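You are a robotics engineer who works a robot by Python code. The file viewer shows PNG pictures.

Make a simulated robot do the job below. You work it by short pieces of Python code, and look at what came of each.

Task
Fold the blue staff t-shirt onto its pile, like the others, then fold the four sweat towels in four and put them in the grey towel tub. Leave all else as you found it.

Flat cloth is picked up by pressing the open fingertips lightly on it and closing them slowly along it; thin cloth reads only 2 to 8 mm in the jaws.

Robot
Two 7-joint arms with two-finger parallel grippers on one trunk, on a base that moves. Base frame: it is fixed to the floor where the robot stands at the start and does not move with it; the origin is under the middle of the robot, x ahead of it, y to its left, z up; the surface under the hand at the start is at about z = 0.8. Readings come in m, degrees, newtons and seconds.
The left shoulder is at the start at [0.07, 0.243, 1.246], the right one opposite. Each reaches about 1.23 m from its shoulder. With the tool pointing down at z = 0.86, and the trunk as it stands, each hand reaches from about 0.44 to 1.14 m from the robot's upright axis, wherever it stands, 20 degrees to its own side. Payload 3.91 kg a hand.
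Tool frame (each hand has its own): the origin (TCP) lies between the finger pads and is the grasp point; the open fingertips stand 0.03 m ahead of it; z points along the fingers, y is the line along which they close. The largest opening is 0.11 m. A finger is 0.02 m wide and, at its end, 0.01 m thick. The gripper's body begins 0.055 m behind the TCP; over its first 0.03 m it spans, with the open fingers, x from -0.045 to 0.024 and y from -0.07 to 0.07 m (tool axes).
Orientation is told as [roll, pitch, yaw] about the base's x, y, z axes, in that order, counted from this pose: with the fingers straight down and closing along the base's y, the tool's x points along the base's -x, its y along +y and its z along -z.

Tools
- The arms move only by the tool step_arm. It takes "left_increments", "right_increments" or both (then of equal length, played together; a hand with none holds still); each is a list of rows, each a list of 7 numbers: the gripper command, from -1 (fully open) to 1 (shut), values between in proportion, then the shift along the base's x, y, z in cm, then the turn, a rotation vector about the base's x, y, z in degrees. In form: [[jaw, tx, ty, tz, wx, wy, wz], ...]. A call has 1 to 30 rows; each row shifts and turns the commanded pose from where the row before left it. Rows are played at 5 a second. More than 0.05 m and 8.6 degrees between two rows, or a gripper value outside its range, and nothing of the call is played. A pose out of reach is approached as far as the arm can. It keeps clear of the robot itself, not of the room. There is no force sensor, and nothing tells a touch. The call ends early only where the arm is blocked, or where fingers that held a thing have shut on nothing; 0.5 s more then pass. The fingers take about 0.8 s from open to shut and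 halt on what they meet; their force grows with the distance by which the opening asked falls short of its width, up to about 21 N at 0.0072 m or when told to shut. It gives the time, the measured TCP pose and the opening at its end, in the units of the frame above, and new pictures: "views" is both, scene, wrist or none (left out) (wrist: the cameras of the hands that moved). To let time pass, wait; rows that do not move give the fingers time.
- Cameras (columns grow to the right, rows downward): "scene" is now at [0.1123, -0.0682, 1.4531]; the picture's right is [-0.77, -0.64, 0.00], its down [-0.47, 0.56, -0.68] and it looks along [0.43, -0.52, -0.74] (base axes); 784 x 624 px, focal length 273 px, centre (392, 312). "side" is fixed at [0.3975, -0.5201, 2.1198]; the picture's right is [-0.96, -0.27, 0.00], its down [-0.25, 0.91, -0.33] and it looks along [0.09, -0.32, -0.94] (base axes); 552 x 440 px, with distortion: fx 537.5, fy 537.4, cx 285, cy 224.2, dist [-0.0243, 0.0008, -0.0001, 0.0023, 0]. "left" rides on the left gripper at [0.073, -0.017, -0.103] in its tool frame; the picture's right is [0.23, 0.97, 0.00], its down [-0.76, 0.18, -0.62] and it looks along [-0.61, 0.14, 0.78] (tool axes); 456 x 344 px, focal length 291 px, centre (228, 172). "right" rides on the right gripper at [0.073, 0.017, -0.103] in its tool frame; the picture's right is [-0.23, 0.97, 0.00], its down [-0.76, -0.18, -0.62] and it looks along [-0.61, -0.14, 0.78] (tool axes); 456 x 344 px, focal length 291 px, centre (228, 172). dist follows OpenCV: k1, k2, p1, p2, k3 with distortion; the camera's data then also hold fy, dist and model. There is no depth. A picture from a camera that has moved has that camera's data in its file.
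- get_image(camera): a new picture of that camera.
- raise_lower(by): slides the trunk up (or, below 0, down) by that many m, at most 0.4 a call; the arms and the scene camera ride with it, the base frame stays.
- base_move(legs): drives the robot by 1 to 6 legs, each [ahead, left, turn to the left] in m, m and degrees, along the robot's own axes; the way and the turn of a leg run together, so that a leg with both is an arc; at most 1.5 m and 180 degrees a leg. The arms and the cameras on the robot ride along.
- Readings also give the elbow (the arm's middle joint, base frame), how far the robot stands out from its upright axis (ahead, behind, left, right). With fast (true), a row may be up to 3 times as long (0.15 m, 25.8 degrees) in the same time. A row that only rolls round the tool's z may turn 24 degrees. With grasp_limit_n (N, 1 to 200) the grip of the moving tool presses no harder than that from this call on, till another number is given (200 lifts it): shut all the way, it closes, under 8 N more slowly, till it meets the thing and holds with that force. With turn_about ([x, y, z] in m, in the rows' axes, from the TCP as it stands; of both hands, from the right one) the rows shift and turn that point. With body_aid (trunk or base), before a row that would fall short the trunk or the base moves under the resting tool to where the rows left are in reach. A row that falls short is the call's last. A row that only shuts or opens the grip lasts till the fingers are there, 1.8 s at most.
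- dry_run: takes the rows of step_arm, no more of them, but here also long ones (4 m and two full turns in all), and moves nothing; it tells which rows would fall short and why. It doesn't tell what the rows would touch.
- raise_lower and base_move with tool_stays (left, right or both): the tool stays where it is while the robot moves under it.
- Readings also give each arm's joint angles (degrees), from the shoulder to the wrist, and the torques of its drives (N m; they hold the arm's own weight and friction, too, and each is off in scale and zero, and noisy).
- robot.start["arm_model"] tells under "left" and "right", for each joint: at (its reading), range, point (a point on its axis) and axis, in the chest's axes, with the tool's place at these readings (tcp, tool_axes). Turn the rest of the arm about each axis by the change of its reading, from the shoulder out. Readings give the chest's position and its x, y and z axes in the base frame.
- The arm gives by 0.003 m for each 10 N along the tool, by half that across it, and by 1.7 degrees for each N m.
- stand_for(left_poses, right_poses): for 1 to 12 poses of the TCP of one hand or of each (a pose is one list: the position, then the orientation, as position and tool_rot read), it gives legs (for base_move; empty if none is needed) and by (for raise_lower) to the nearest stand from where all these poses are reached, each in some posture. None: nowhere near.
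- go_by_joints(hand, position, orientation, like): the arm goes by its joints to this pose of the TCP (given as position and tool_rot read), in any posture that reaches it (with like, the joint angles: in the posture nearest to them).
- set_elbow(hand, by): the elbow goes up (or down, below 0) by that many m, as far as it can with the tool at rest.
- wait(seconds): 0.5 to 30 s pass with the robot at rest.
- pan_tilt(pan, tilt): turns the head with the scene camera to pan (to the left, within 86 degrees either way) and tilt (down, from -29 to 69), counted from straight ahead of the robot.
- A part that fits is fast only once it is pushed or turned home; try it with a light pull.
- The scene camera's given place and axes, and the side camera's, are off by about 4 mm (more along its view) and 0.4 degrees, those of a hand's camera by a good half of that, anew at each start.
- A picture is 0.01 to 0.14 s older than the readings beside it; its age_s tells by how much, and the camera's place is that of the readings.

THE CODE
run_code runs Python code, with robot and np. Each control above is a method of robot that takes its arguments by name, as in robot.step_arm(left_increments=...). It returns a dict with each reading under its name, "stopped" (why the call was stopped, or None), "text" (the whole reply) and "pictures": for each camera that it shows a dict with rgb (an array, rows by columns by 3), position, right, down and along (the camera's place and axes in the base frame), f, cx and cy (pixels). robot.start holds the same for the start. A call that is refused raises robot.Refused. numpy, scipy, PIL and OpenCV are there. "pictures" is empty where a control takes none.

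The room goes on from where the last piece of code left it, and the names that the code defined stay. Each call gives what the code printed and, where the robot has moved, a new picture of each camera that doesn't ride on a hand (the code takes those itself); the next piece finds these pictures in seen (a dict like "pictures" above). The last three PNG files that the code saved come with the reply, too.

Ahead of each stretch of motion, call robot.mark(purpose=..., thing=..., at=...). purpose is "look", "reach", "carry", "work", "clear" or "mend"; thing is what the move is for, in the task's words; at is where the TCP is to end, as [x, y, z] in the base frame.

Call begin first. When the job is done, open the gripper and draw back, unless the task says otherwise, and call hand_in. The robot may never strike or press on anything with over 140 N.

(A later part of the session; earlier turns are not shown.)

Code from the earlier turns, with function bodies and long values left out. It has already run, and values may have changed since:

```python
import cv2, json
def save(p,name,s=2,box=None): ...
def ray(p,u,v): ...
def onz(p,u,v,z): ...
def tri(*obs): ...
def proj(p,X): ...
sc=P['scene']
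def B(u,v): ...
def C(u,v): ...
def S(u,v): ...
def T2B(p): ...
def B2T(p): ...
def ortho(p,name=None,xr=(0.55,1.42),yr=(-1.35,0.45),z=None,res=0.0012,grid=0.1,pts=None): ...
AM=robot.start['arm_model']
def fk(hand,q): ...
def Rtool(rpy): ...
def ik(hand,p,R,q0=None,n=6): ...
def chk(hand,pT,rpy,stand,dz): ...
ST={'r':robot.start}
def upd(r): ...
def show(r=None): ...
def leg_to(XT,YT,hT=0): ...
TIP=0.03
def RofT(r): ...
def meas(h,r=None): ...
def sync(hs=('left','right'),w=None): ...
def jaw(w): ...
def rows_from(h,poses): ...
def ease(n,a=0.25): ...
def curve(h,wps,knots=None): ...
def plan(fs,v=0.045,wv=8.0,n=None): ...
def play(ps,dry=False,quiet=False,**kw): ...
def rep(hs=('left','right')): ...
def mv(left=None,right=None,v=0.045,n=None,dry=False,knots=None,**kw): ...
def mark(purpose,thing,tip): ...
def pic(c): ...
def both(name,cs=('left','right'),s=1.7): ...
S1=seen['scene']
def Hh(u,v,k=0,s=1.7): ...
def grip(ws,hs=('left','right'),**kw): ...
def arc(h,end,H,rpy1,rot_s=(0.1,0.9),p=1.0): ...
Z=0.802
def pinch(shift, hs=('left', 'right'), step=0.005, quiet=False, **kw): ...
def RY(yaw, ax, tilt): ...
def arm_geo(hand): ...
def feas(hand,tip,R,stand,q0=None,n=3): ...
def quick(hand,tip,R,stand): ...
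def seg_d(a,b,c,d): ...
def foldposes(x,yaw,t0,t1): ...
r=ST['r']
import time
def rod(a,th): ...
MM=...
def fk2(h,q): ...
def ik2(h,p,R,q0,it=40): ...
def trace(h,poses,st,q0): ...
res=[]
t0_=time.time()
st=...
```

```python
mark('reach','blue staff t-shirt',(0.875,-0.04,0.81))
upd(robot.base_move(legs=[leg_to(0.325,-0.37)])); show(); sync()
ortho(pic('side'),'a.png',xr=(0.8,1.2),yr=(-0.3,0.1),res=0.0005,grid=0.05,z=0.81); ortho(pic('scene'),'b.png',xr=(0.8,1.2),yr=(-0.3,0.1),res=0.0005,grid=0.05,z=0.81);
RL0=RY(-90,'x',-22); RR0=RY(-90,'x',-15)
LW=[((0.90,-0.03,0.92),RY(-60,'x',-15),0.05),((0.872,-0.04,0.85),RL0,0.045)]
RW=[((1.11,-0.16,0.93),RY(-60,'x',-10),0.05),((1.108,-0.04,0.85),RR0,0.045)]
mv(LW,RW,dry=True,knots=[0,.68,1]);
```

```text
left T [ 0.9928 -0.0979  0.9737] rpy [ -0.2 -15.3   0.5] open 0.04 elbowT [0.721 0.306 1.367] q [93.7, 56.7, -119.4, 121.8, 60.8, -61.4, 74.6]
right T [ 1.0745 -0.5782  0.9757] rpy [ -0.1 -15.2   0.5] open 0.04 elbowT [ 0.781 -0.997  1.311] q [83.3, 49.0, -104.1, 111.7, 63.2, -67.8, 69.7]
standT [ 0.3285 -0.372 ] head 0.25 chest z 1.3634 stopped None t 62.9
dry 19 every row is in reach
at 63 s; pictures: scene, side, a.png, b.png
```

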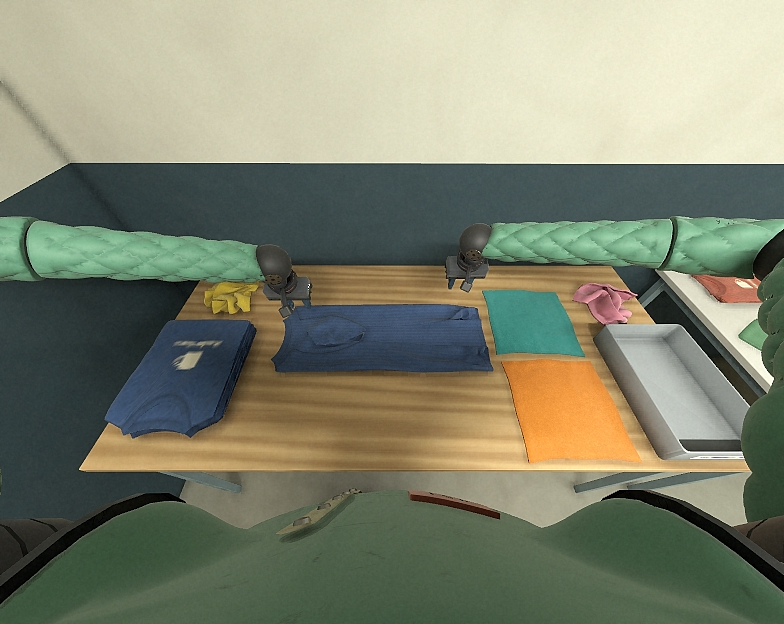

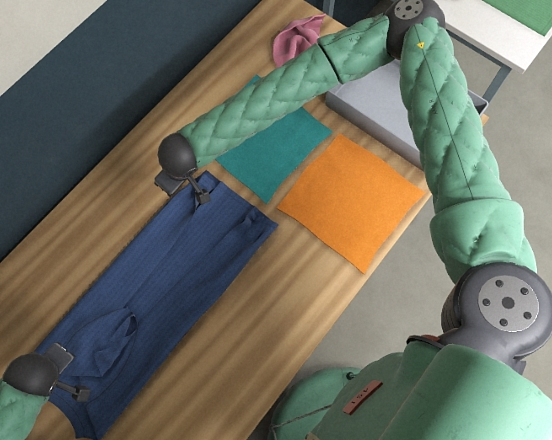

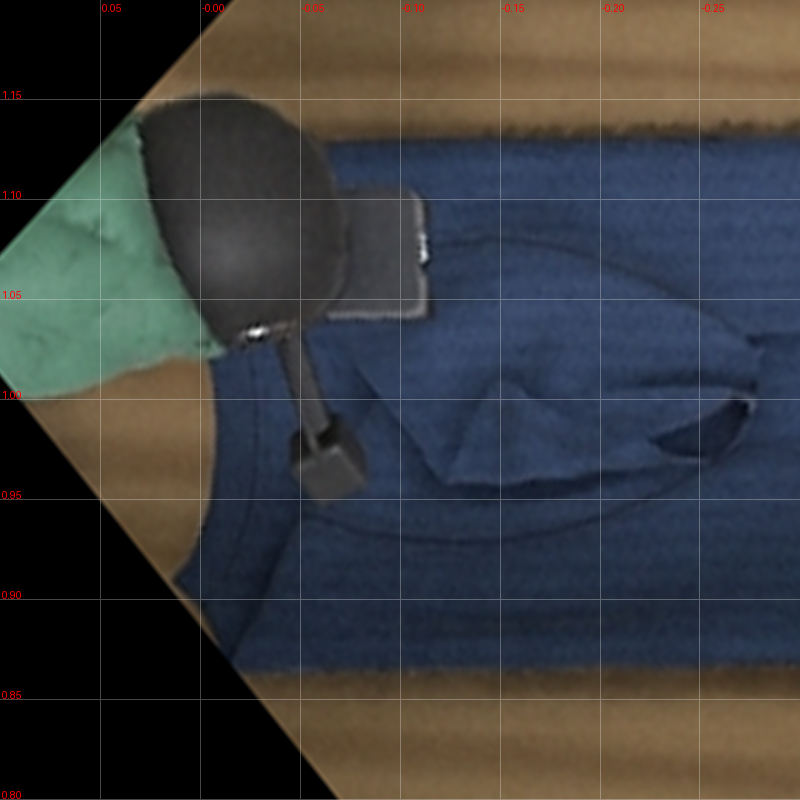

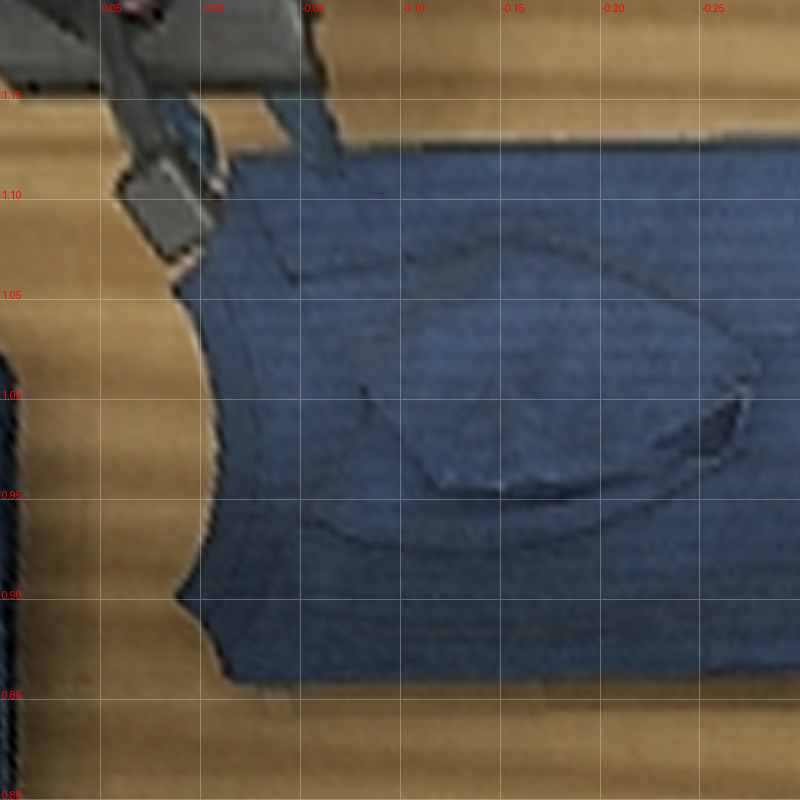

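```python
LW=[((0.90,-0.04,0.92),RY(-60,'x',-15),0.045),((0.872,-0.05,0.845),RL0,0.04)]
RW=[((1.11,-0.16,0.93),RY(-60,'x',-10),0.045),((1.106,-0.05,0.845),RR0,0.04)]
mv(LW,RW,knots=[0,.68,1])
pl,pr=both('a.png')
ortho(pl,'b.png',xr=(0.8,1.0),yr=(-0.15,0.07),res=0.0003,grid=0.02,z=0.808);ortho(pr,'c.png',xr=(1.0,1.2),yr=(-0.15,0.07),res=0.0003,grid=0.02,z=0.808);
```

```text
left tip [ 0.8737 -0.0496  0.8439] err mm [ 1.7  0.4 -1.1] rpy [  0.  -22.2 -89.9] open 0.04 elb [0.61 0.37 1.32] tq [30.31, 1.93, 16.14, 5.46, 0.28, 0.29, 0.29]
right tip [ 1.1076 -0.0496  0.8434] err mm [ 1.6  0.4 -1.6] rpy [ -0.1 -15.2 -89.8] open 0.0391 elb [ 0.88 -0.43  1.19] tq [42.87, -11.45, 15.8, 0.93, -0.44, -0.44, 0.02]
at 67 s; pictures: scene, side, a.png, b.png, c.png
```

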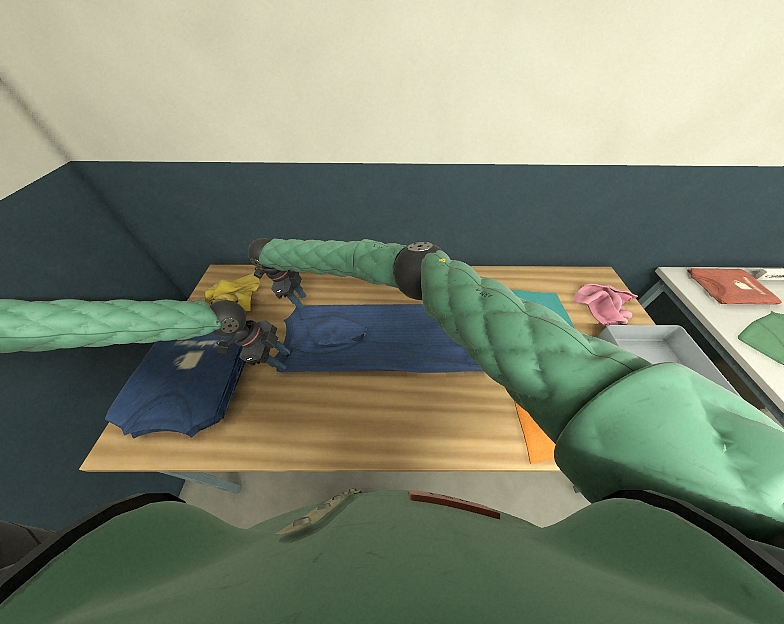

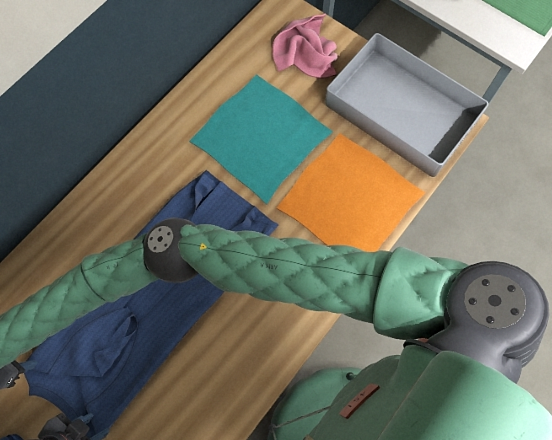

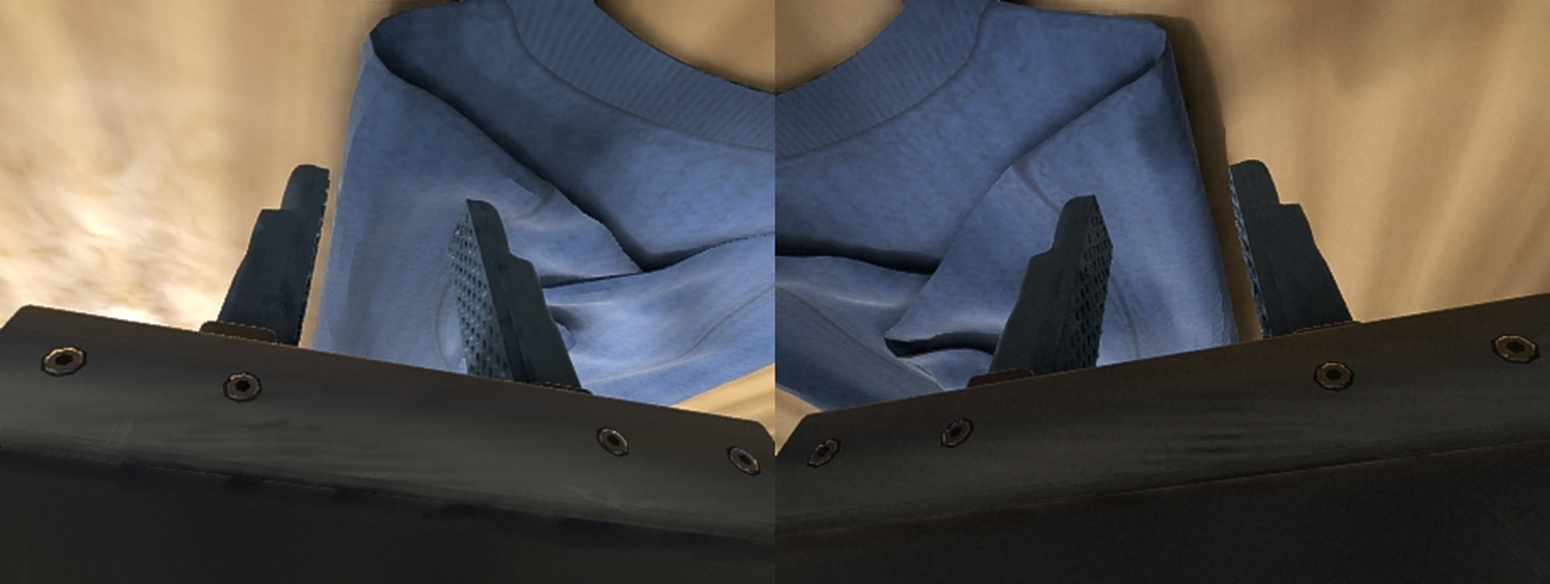

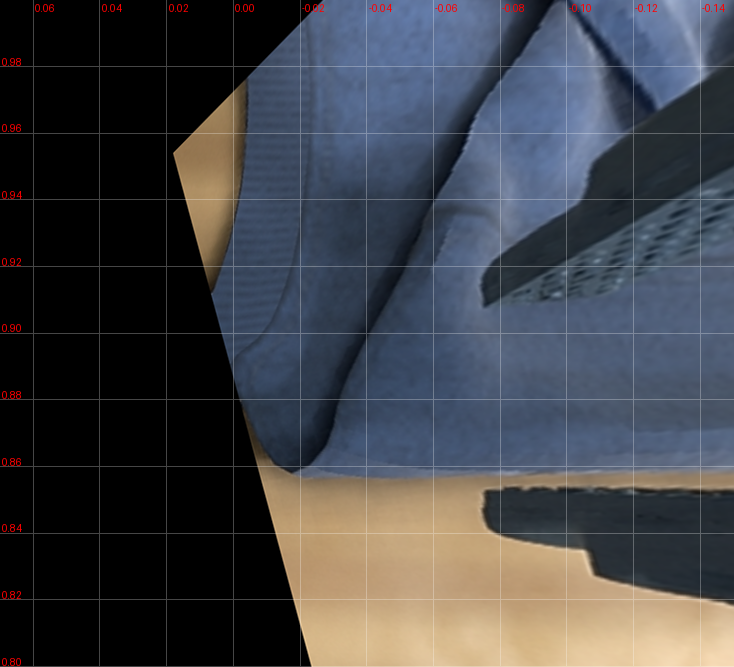

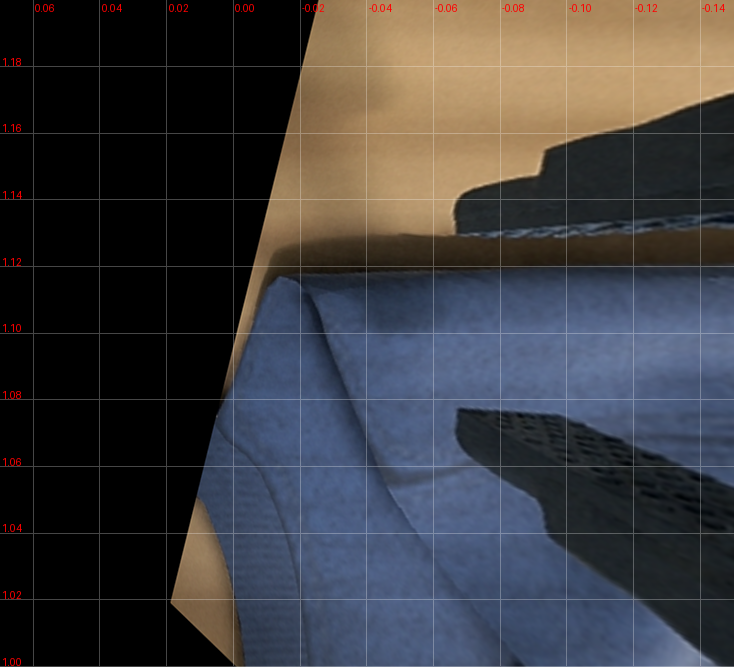

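```python
def crossW(x,t0,t1,y0=-0.052,yend=-0.632):
    K=-yend+0.028   # -y+h on the way down
    pts=[(y0-0.07,0.105),(y0-0.20,0.245),(-0.345,0.288),(-0.44,K-0.44),(-0.54,K-0.54),(yend,0.028)]
    fr=[0.12,0.33,0.5,0.68,0.86,1]
    return [((x,y,Z+h),RY(-90,'x',t0+(t1-t0)*f),None) for (y,h),f in zip(pts,fr)]
for t1l in(50,45,40):
    mv(crossW(0.886,-22,t1l),crossW(1.089,-15,58),dry=True,v=0.035)
```

```text
dry 30 every row is in reach
dry 30 every row is in reach
dry 30 every row is in reach
at 67 s; pictures: scene, side
```

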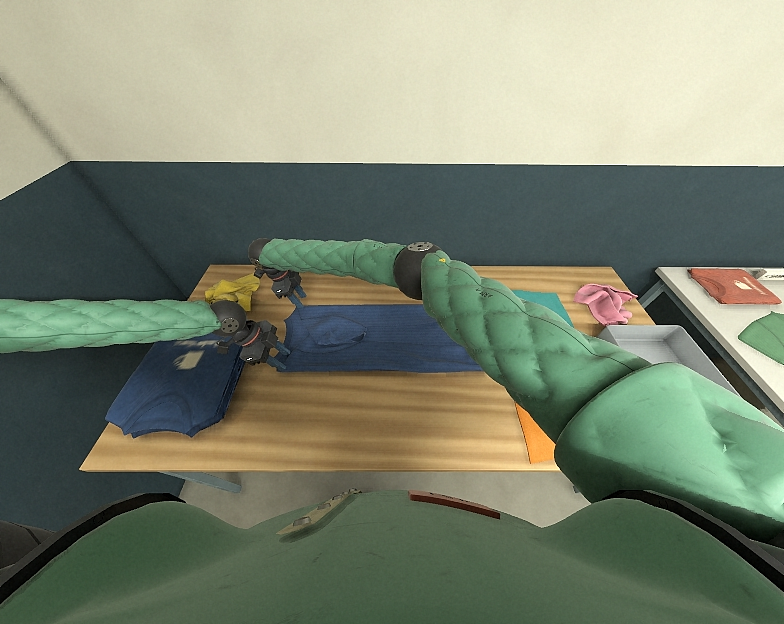

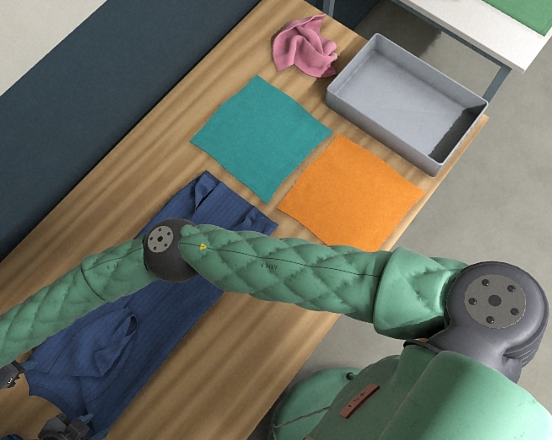

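```python
mark('work','blue staff t-shirt',(0.869,-0.052,0.8055))
mv([((0.869,-0.052,0.815),None,0.035),((0.869,-0.052,0.8055),None,0.035)],[((1.103,-0.052,0.815),None,0.035),((1.103,-0.052,0.805),None,0.035)],v=0.015)
pinch({'left':(0.013,0,0),'right':(-0.013,0,0)})
pl,pr=both('a.png')
```

```text
left tip [ 0.8719 -0.0517  0.8067] err mm [2.9 0.3 1.2] rpy [  0.2 -22.  -90. ] open 0.0336 elb [0.62 0.36 1.3 ] tq [25.72, 4.46, 12.0, 3.3, 0.05, -0.23, 0.14]
right tip [ 1.105  -0.0515  0.8059] err mm [2.  0.5 0.9] rpy [ -0.3 -14.8 -89.7] open 0.036 elb [ 0.87 -0.42  1.17] tq [37.93, -13.22, 11.88, 0.67, 0.0, 0.01, -0.01]
left tip [ 0.8841 -0.0518  0.8069] err mm [2.1 0.2 1.4] rpy [  0.  -22.1 -90. ] open 0.0038 elb [0.63 0.36 1.3 ] tq [28.14, 3.05, 12.85, 2.55, -0.19, 0.02, 0.19]
right tip [ 1.0924 -0.0512  0.8062] err mm [2.4 0.8 1.2] rpy [  0.  -15.  -89.9] open 0.0061 elb [ 0.87 -0.43  1.16] tq [35.99, -12.65, 11.89, 1.69, 0.48, -0.1, -0.15]
at 75 s; pictures: scene, side, a.png
```

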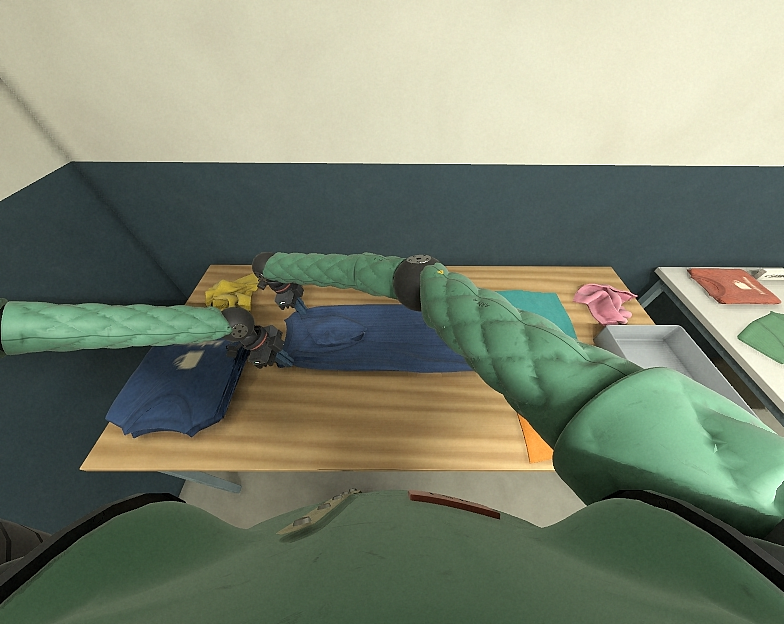

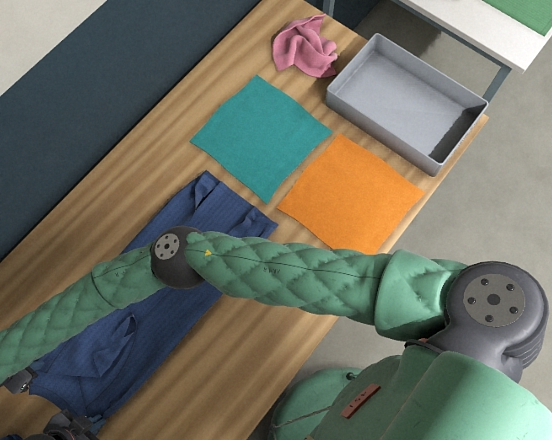

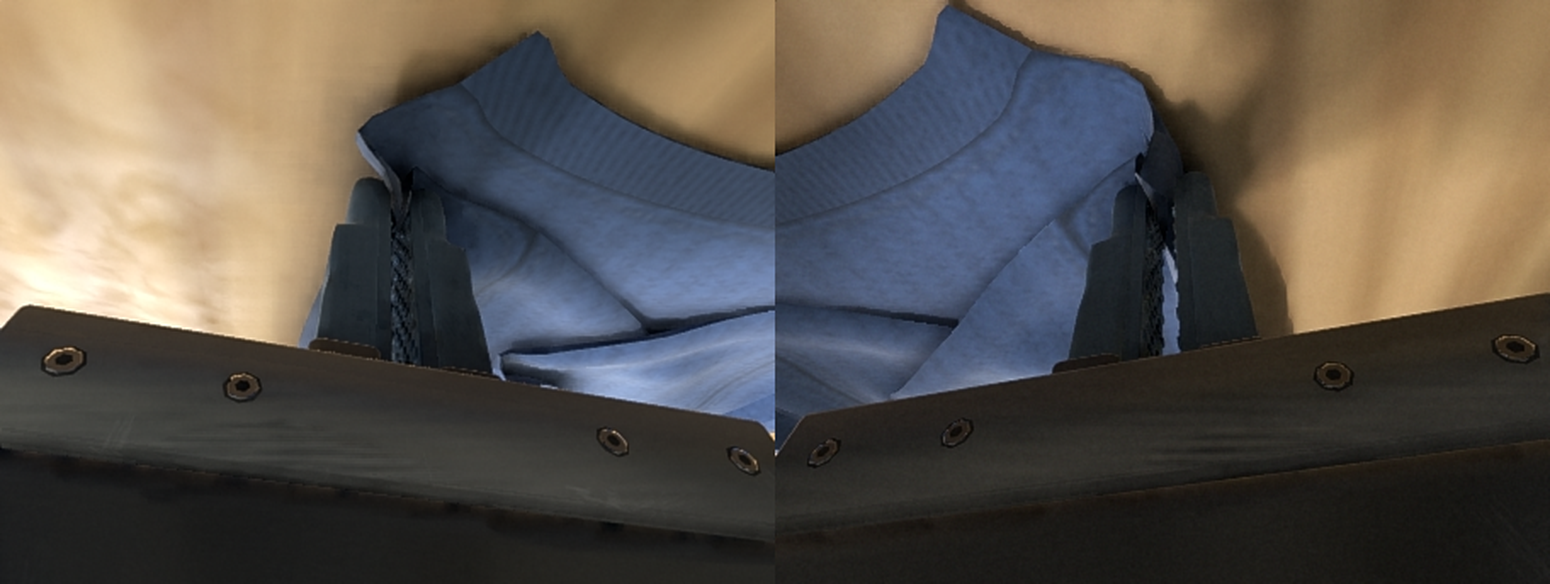

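```python
LW=crossW(0.884,-22,50,yend=-0.617); RW=crossW(1.089,-15,56,yend=-0.617)
mark('work','blue staff t-shirt',LW[-1][0])
mv(LW,RW,v=0.035)
pl,pr=both('a.png'); ortho(pic('side'),'b.png',xr=(0.7,1.3),yr=(-0.85,-0.15),res=0.0007,grid=0.05,z=0.81); ortho(pic('scene'),'c.png',xr=(0.7,1.3),yr=(-0.85,-0.15),res=0.0007,grid=0.05,z=0.81);
```

```text
left tip [ 0.8861 -0.6177  0.8294] err mm [ 2.1 -0.7 -0.6] rpy [ -0.   50.  -89.9] open 0.0038 elb [ 0.88 -0.36  1.24] tq [44.24, -6.75, 16.64, -2.67, 0.07, -0.88, 0.24]
right tip [ 1.0908 -0.6165  0.8288] err mm [ 1.8  0.5 -1.2] rpy [ -0.3  56.  -90. ] open 0.0049 elb [ 0.65 -1.01  1.09] tq [28.13, 25.54, 18.73, 3.36, 0.23, 0.12, -0.04]
at 85 s; pictures: scene, side, a.png, b.png, c.png
```

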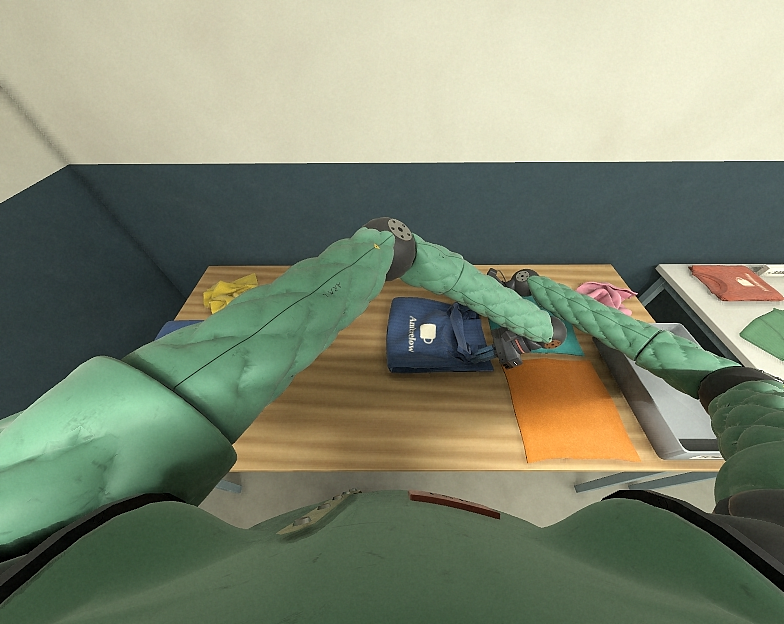

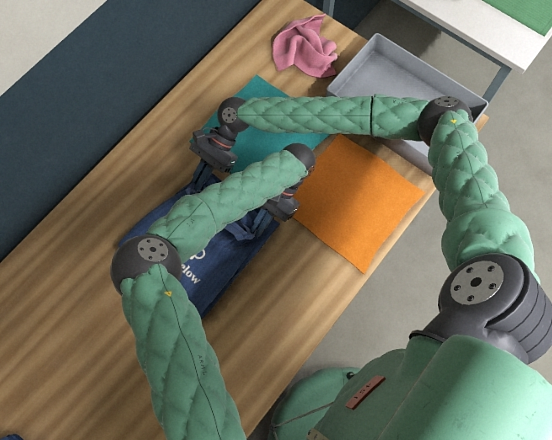

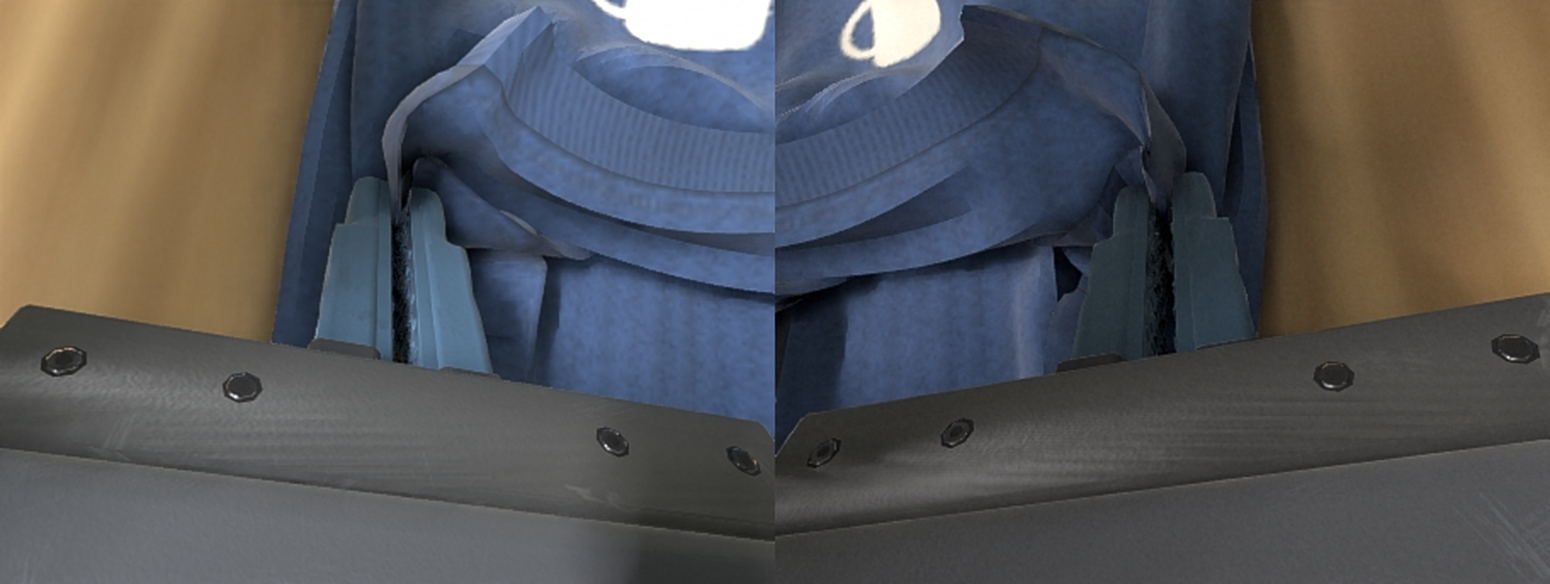

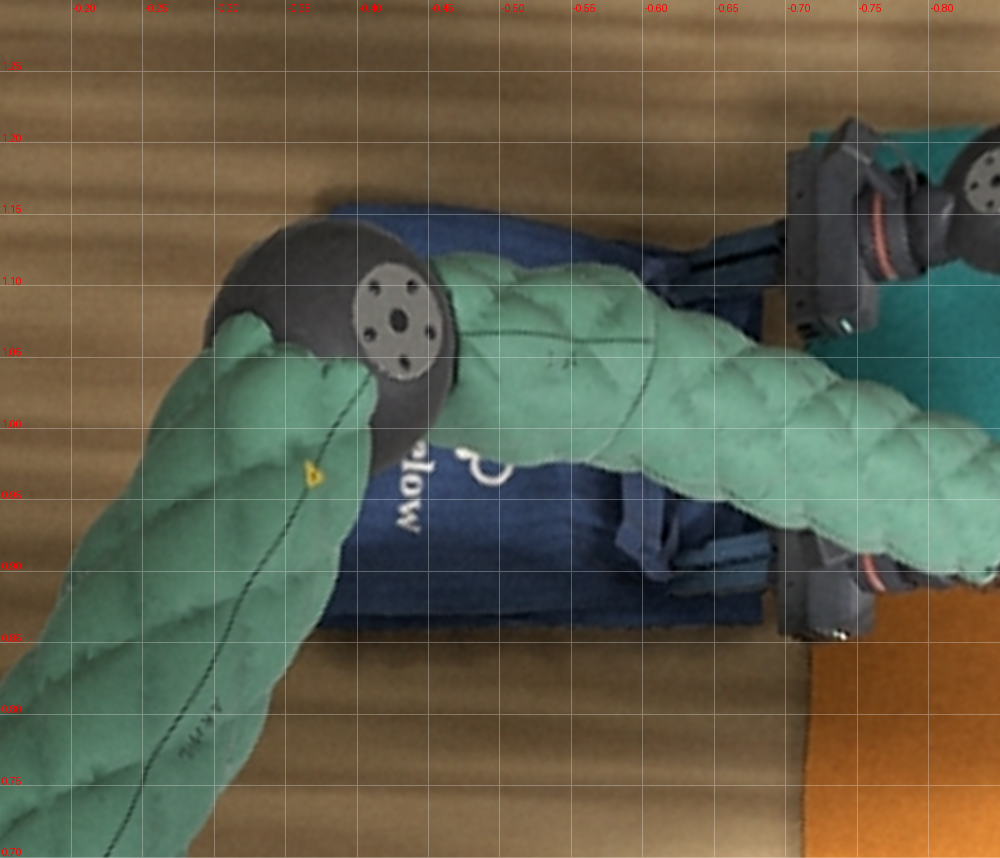

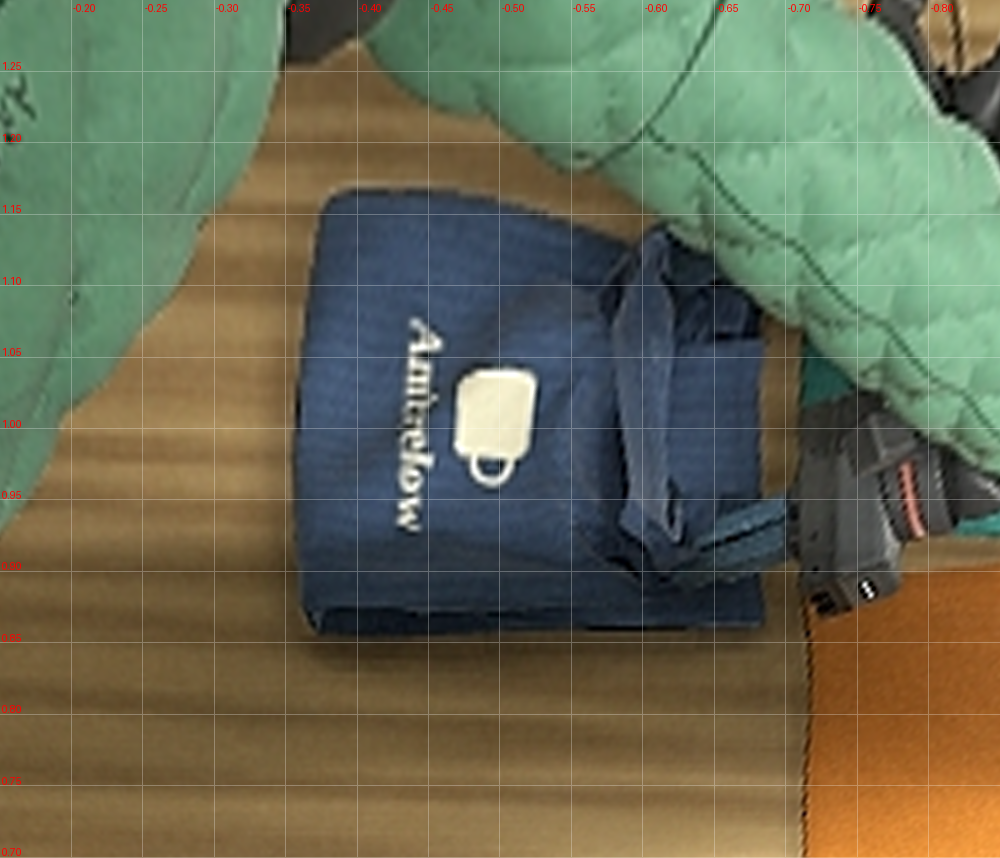

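```python
mv([((0.884,-0.626,Z+0.021),None,None)],[((1.090,-0.626,Z+0.021),None,None)],n=2,quiet=True)
mark('clear','blue staff t-shirt',(0.88,-0.56,0.94))
grip([0.04],quiet=True)
LW=[((0.884,-0.65,Z+0.055),RY(-90,'x',42),None),((0.884,-0.635,Z+0.12),RY(-85,'x',25),None),((0.884,-0.52,Z+0.14),RY(-60,'x',8),None)]
RW=[((1.090,-0.655,Z+0.055),RY(-90,'x',48),None),((1.09,-0.64,Z+0.12),RY(-85,'x',30),None),((1.10,-0.52,Z+0.14),RY(-60,'x',8),None)]
r=mv(LW,RW,v=0.04,dry=True)
if 'every row' in r['text']: mv(LW,RW,v=0.04)
pl,pr=both('a.png'); ortho(pic('side'),'b.png',xr=(0.7,1.3),yr=(-0.85,-0.15),res=0.0007,grid=0.05,z=0.81); ortho(pic('scene'),'c.png',xr=(0.7,1.3),yr=(-0.85,-0.15),res=0.0007,grid=0.05,z=0.81);
```

```text
dry 10 every row is in reach
left tip [ 0.8863 -0.5197  0.9418] err mm [ 2.3  0.3 -0.2] rpy [  4.1   7.  -59.8] open 0.0397 elb [ 0.94 -0.07  1.31] tq [50.01, -3.93, 19.43, 0.9, 0.05, -0.46, 0.2]
right tip [ 1.1019 -0.5189  0.9407] err mm [ 1.9  1.1 -1.3] rpy [  4.1   7.1 -59.8] open 0.04 elb [ 0.79 -0.95  1.19] tq [37.82, 7.72, 22.16, 2.06, -0.07, -0.07, 0.05]
at 92 s; pictures: scene, side, a.png, b.png, c.png
```

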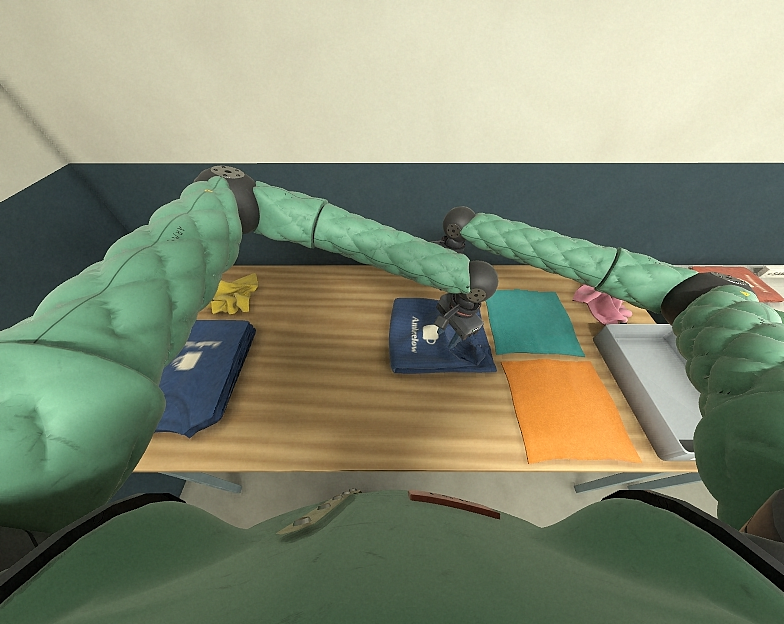

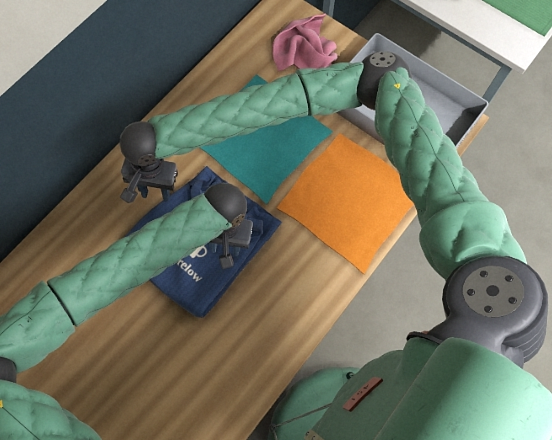

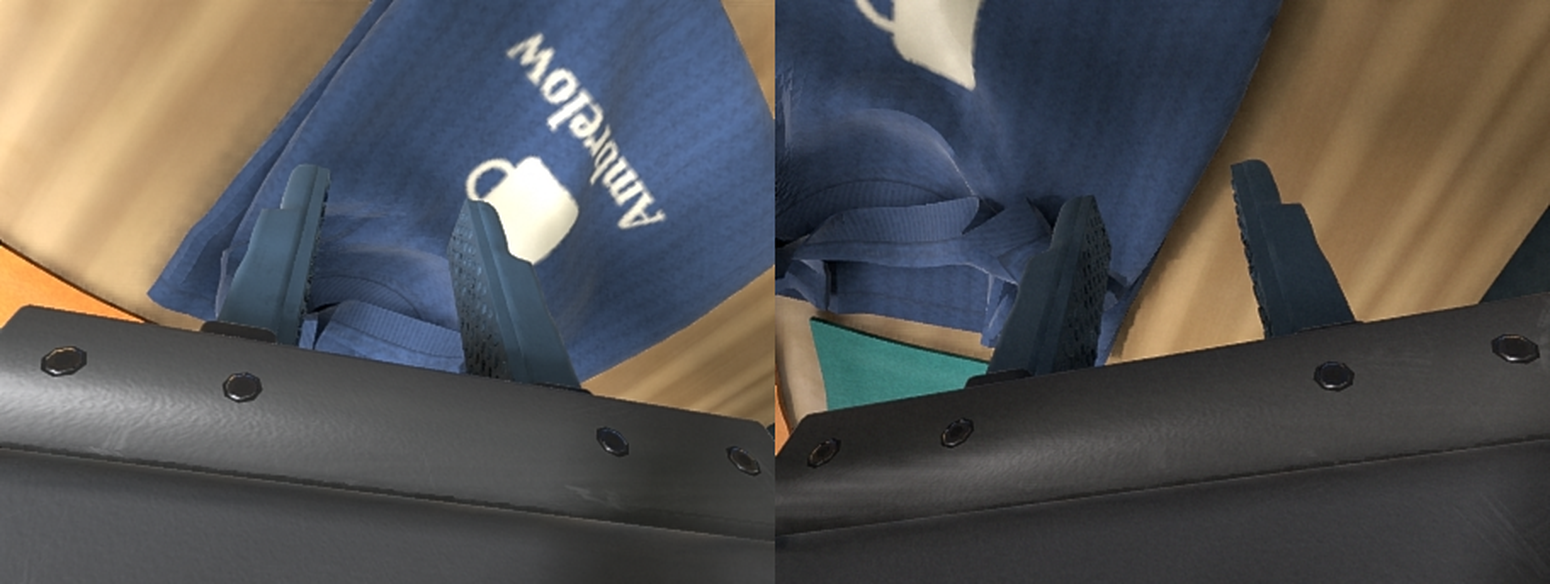

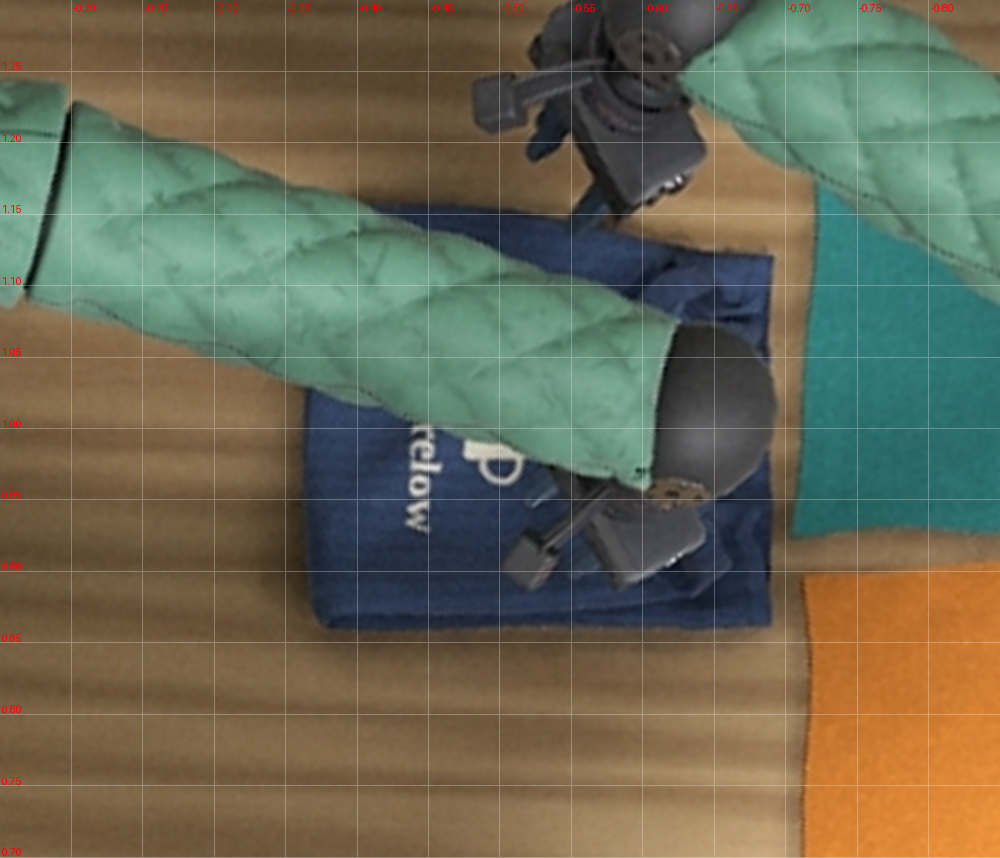

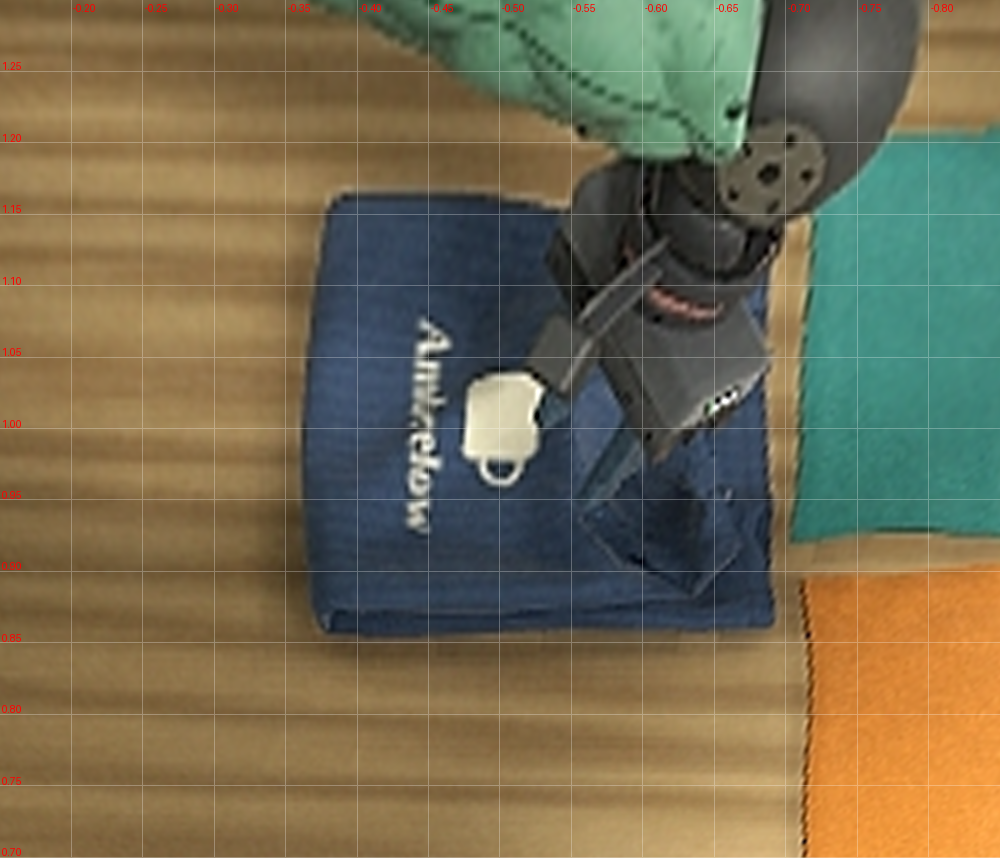

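```python
for uv in((200,600),(197,470)): print('floor/wall',B2T(onz(sc,*uv,0.0)))
s=pic('scene'); print(B2T(onz(s,184,484,0)))
x,e=tri((s,70,164),(S1,85,153)); print(B2T(x),e)
def carry_poses(side,zp=0.853):
    sg=1 if side=='left' else -1; ps=[]
    def P_(c,yaw,tilt=0):
        a=np.radians(yaw); off=np.array([-np.cos(a),-np.sin(a),0])*0.1025*sg
        return (np.array(c)+off,RY(yaw,'y',tilt))
    for c,yaw,t in(((0.997,-0.42,0.9),-20,0),((0.997,-0.385,0.806),0,0),((0.98,-0.42,1.0),-5,0),((0.92,-0.36,1.2),-20,0),((0.8,-0.1,1.25),-55,0),((0.68,0.15,1.24),-85,0),((0.67,0.227,1.21),-90,0),((0.8,0.227,1.08),-90,10),((0.92,0.227,0.96),-90,20),((1.02,0.227,0.87),-90,28)):
        ps.append(P_(c,yaw,t))
    return ps
def elbow_maxY(P_):
    S_,E_,W_=P_[1],P_[3],P_[5]; u=(W_-S_)/np.linalg.norm(W_-S_); c=S_+u*((E_-S_)@u); rr=np.linalg.norm(E_-c)
    return c[1]+rr*np.sqrt(1-u[1]**2)
r=ST['r']; res=[]
for X in(0.2,0.26,0.32):
  for Y in(-0.37,-0.3,-0.23,-0.16):
    for hd in(0,10,20,30):
        st=(X,Y,hd,0.12)
        L_=trace('left',carry_poses('left'),st,r['left_joint angles']); R_=trace('right',carry_poses('right'),st,r['right_joint angles'])
        res.append((round(max(a[0] for a in L_+R_),1),st,round(max(elbow_maxY(a[2]) for a in L_),2),[round(float(a[0]),1) for a in L_],[round(float(a[0]),1) for a in R_]))
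res.sort(key=lambda a:(a[0],a[2]))
for a in res[:12]: print(a)
```

```text
floor/wall [0.36565882 0.64684467 0.        ]
floor/wall [0.83991683 0.64241278 0.        ]
[6.66567513e-01 6.49432685e-01 2.22044605e-16]
[1.3304411  0.5908774  1.22034678] [0.0007, 0.0007]
(np.float64(0.0), (0.2, -0.23, 10, 0.12), np.float64(0.57), [0.0, 0.0, 0.0, 0.0, 0.0, 0.0, 0.0, 0.0, 0.0, 0.0], [0.0, 0.0, 0.0, 0.0, 0.0, 0.0, 0.0, 0.0, 0.0, 0.0])
(np.float64(0.0), (0.2, -0.23, 20, 0.12), np.float64(0.57), [0.0, 0.0, 0.0, 0.0, 0.0, 0.0, 0.0, 0.0, 0.0, 0.0], [0.0, 0.0, 0.0, 0.0, 0.0, 0.0, 0.0, 0.0, 0.0, 0.0])
(np.float64(0.0), (0.26, -0.23, 10, 0.12), np.float64(0.57), [0.0, 0.0, 0.0, 0.0, 0.0, 0.0, 0.0, 0.0, 0.0, 0.0], [0.0, 0.0, 0.0, 0.0, 0.0, 0.0, 0.0, 0.0, 0.0, 0.0])
(np.float64(0.0), (0.2, -0.16, 20, 0.12), np.float64(0.63), [0.0, 0.0, 0.0, 0.0, 0.0, 0.0, 0.0, 0.0, 0.0, 0.0], [0.0, 0.0, 0.0, 0.0, 0.0, 0.0, 0.0, 0.0, 0.0, 0.0])
(np.float64(0.0), (0.2, -0.16, 10, 0.12), np.float64(0.64), [0.0, 0.0, 0.0, 0.0, 0.0, 0.0, 0.0, 0.0, 0.0, 0.0], [0.0, 0.0, 0.0, 0.0, 0.0, 0.0, 0.0, 0.0, 0.0, 0.0])
(np.float64(0.0), (0.26, -0.16, 10, 0.12), np.float64(0.64), [0.0, 0.0, 0.0, 0.0, 0.0, 0.0, 0.0, 0.0, 0.0, 0.0], [0.0, 0.0, 0.0, 0.0, 0.0, 0.0, 0.0, 0.0, 0.0, 0.0])
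(np.float64(0.0), (0.26, -0.16, 20, 0.12), np.float64(0.64), [0.0, 0.0, 0.0, 0.0, 0.0, 0.0, 0.0, 0.0, 0.0, 0.0], [0.0, 0.0, 0.0, 0.0, 0.0, 0.0, 0.0, 0.0, 0.0, 0.0])
(np.float64(0.4), (0.26, -0.23, 20, 0.12), np.float64(0.57), [0.0, 0.0, 0.0, 0.0, 0.0, 0.0, 0.0, 0.0, 0.0, 0.0], [0.0, 0.0, 0.0, 0.0, 0.0, 0.0, 0.4, 0.0, 0.0, 0.0])
(np.float64(0.6), (0.2, -0.16, 0, 0.12), np.float64(0.63), [0.0, 0.0, 0.0, 0.0, 0.0, 0.0, 0.0, 0.0, 0.0, 0.0], [0.0, 0.0, 0.0, 0.0, 0.0, 0.0, 0.0, 0.0, 0.0, 0.6])
(np.float64(1.2), (0.26, -0.3, 20, 0.12), np.float64(0.5), [0.0, 0.0, 0.0, 0.0, 0.0, 0.0, 0.0, 0.0, 0.0, 0.0], [0.0, 0.0, 0.0, 0.0, 0.0, 0.0, 1.2, 0.0, 0.0, 0.0])
(np.float64(1.2), (0.26, -0.23, 0, 0.12), np.float64(0.56), [0.0, 0.0, 0.0, 0.0, 0.0, 0.0, 0.0, 0.0, 0.0, 0.0], [0.0, 0.0, 0.0, 0.0, 0.0, 0.0, 1.2, 0.0, 0.0, 0.9])
(np.float64(1.4), (0.26, -0.23, 30, 0.12), np.float64(0.56), [0.0, 0.0, 0.0, 0.0, 0.0, 0.0, 0.0, 0.0, 0.0, 0.0], [0.0, 0.0, 0.0, 0.0, 0.0, 0.0, 1.4, 1.2, 0.0, 0.0])
at 92 s; pictures: none, as the robot has not moved
```

```python
st=(0.22,-0.26,14,0.12)
L_=trace('left',carry_poses('left'),st,r['left_joint angles']); R_=trace('right',carry_poses('right'),st,r['right_joint angles'])
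print(max(a[0] for a in L_+R_),max(elbow_maxY(a[2]) for a in L_))
if max(a[0] for a in L_+R_)<0.2:
    mark('reach','blue staff t-shirt',(0.895,-0.385,0.81))
    upd(robot.base_move(legs=[leg_to(*st[:3])])); show(); sync()
    pl,pr=both('a.png'); sdp=pic('side'); scp=pic('scene')
    ortho(sdp,'b.png',xr=(0.7,1.3),yr=(-0.85,-0.15),res=0.0007,grid=0.05,z=0.82); ortho(scp,'c.png',xr=(0.6,1.4),yr=(-0.8,0.45),res=0.0009,grid=0.05,z=0.82);
```

```text
0.0489884277723614 0.5393673875981829
left T [ 0.7987 -0.274   0.9716] rpy [  4.1   7.  -46. ] open 0.0397 elbowT [0.738 0.176 1.31 ] q [85.4, 9.4, -107.9, 109.1, 80.3, -82.0, 41.4]
right T [ 1.0077 -0.2218  0.9705] rpy [  4.1   7.1 -46. ] open 0.04 elbowT [ 0.808 -0.71   1.189] q [64.5, 42.2, -77.2, 100.9, 74.8, -81.8, 116.8]
standT [ 0.2212 -0.2631] head 14.15 chest z 1.3637 stopped None t 94.5
at 94 s; pictures: scene, side, a.png, b.png, c.png
```

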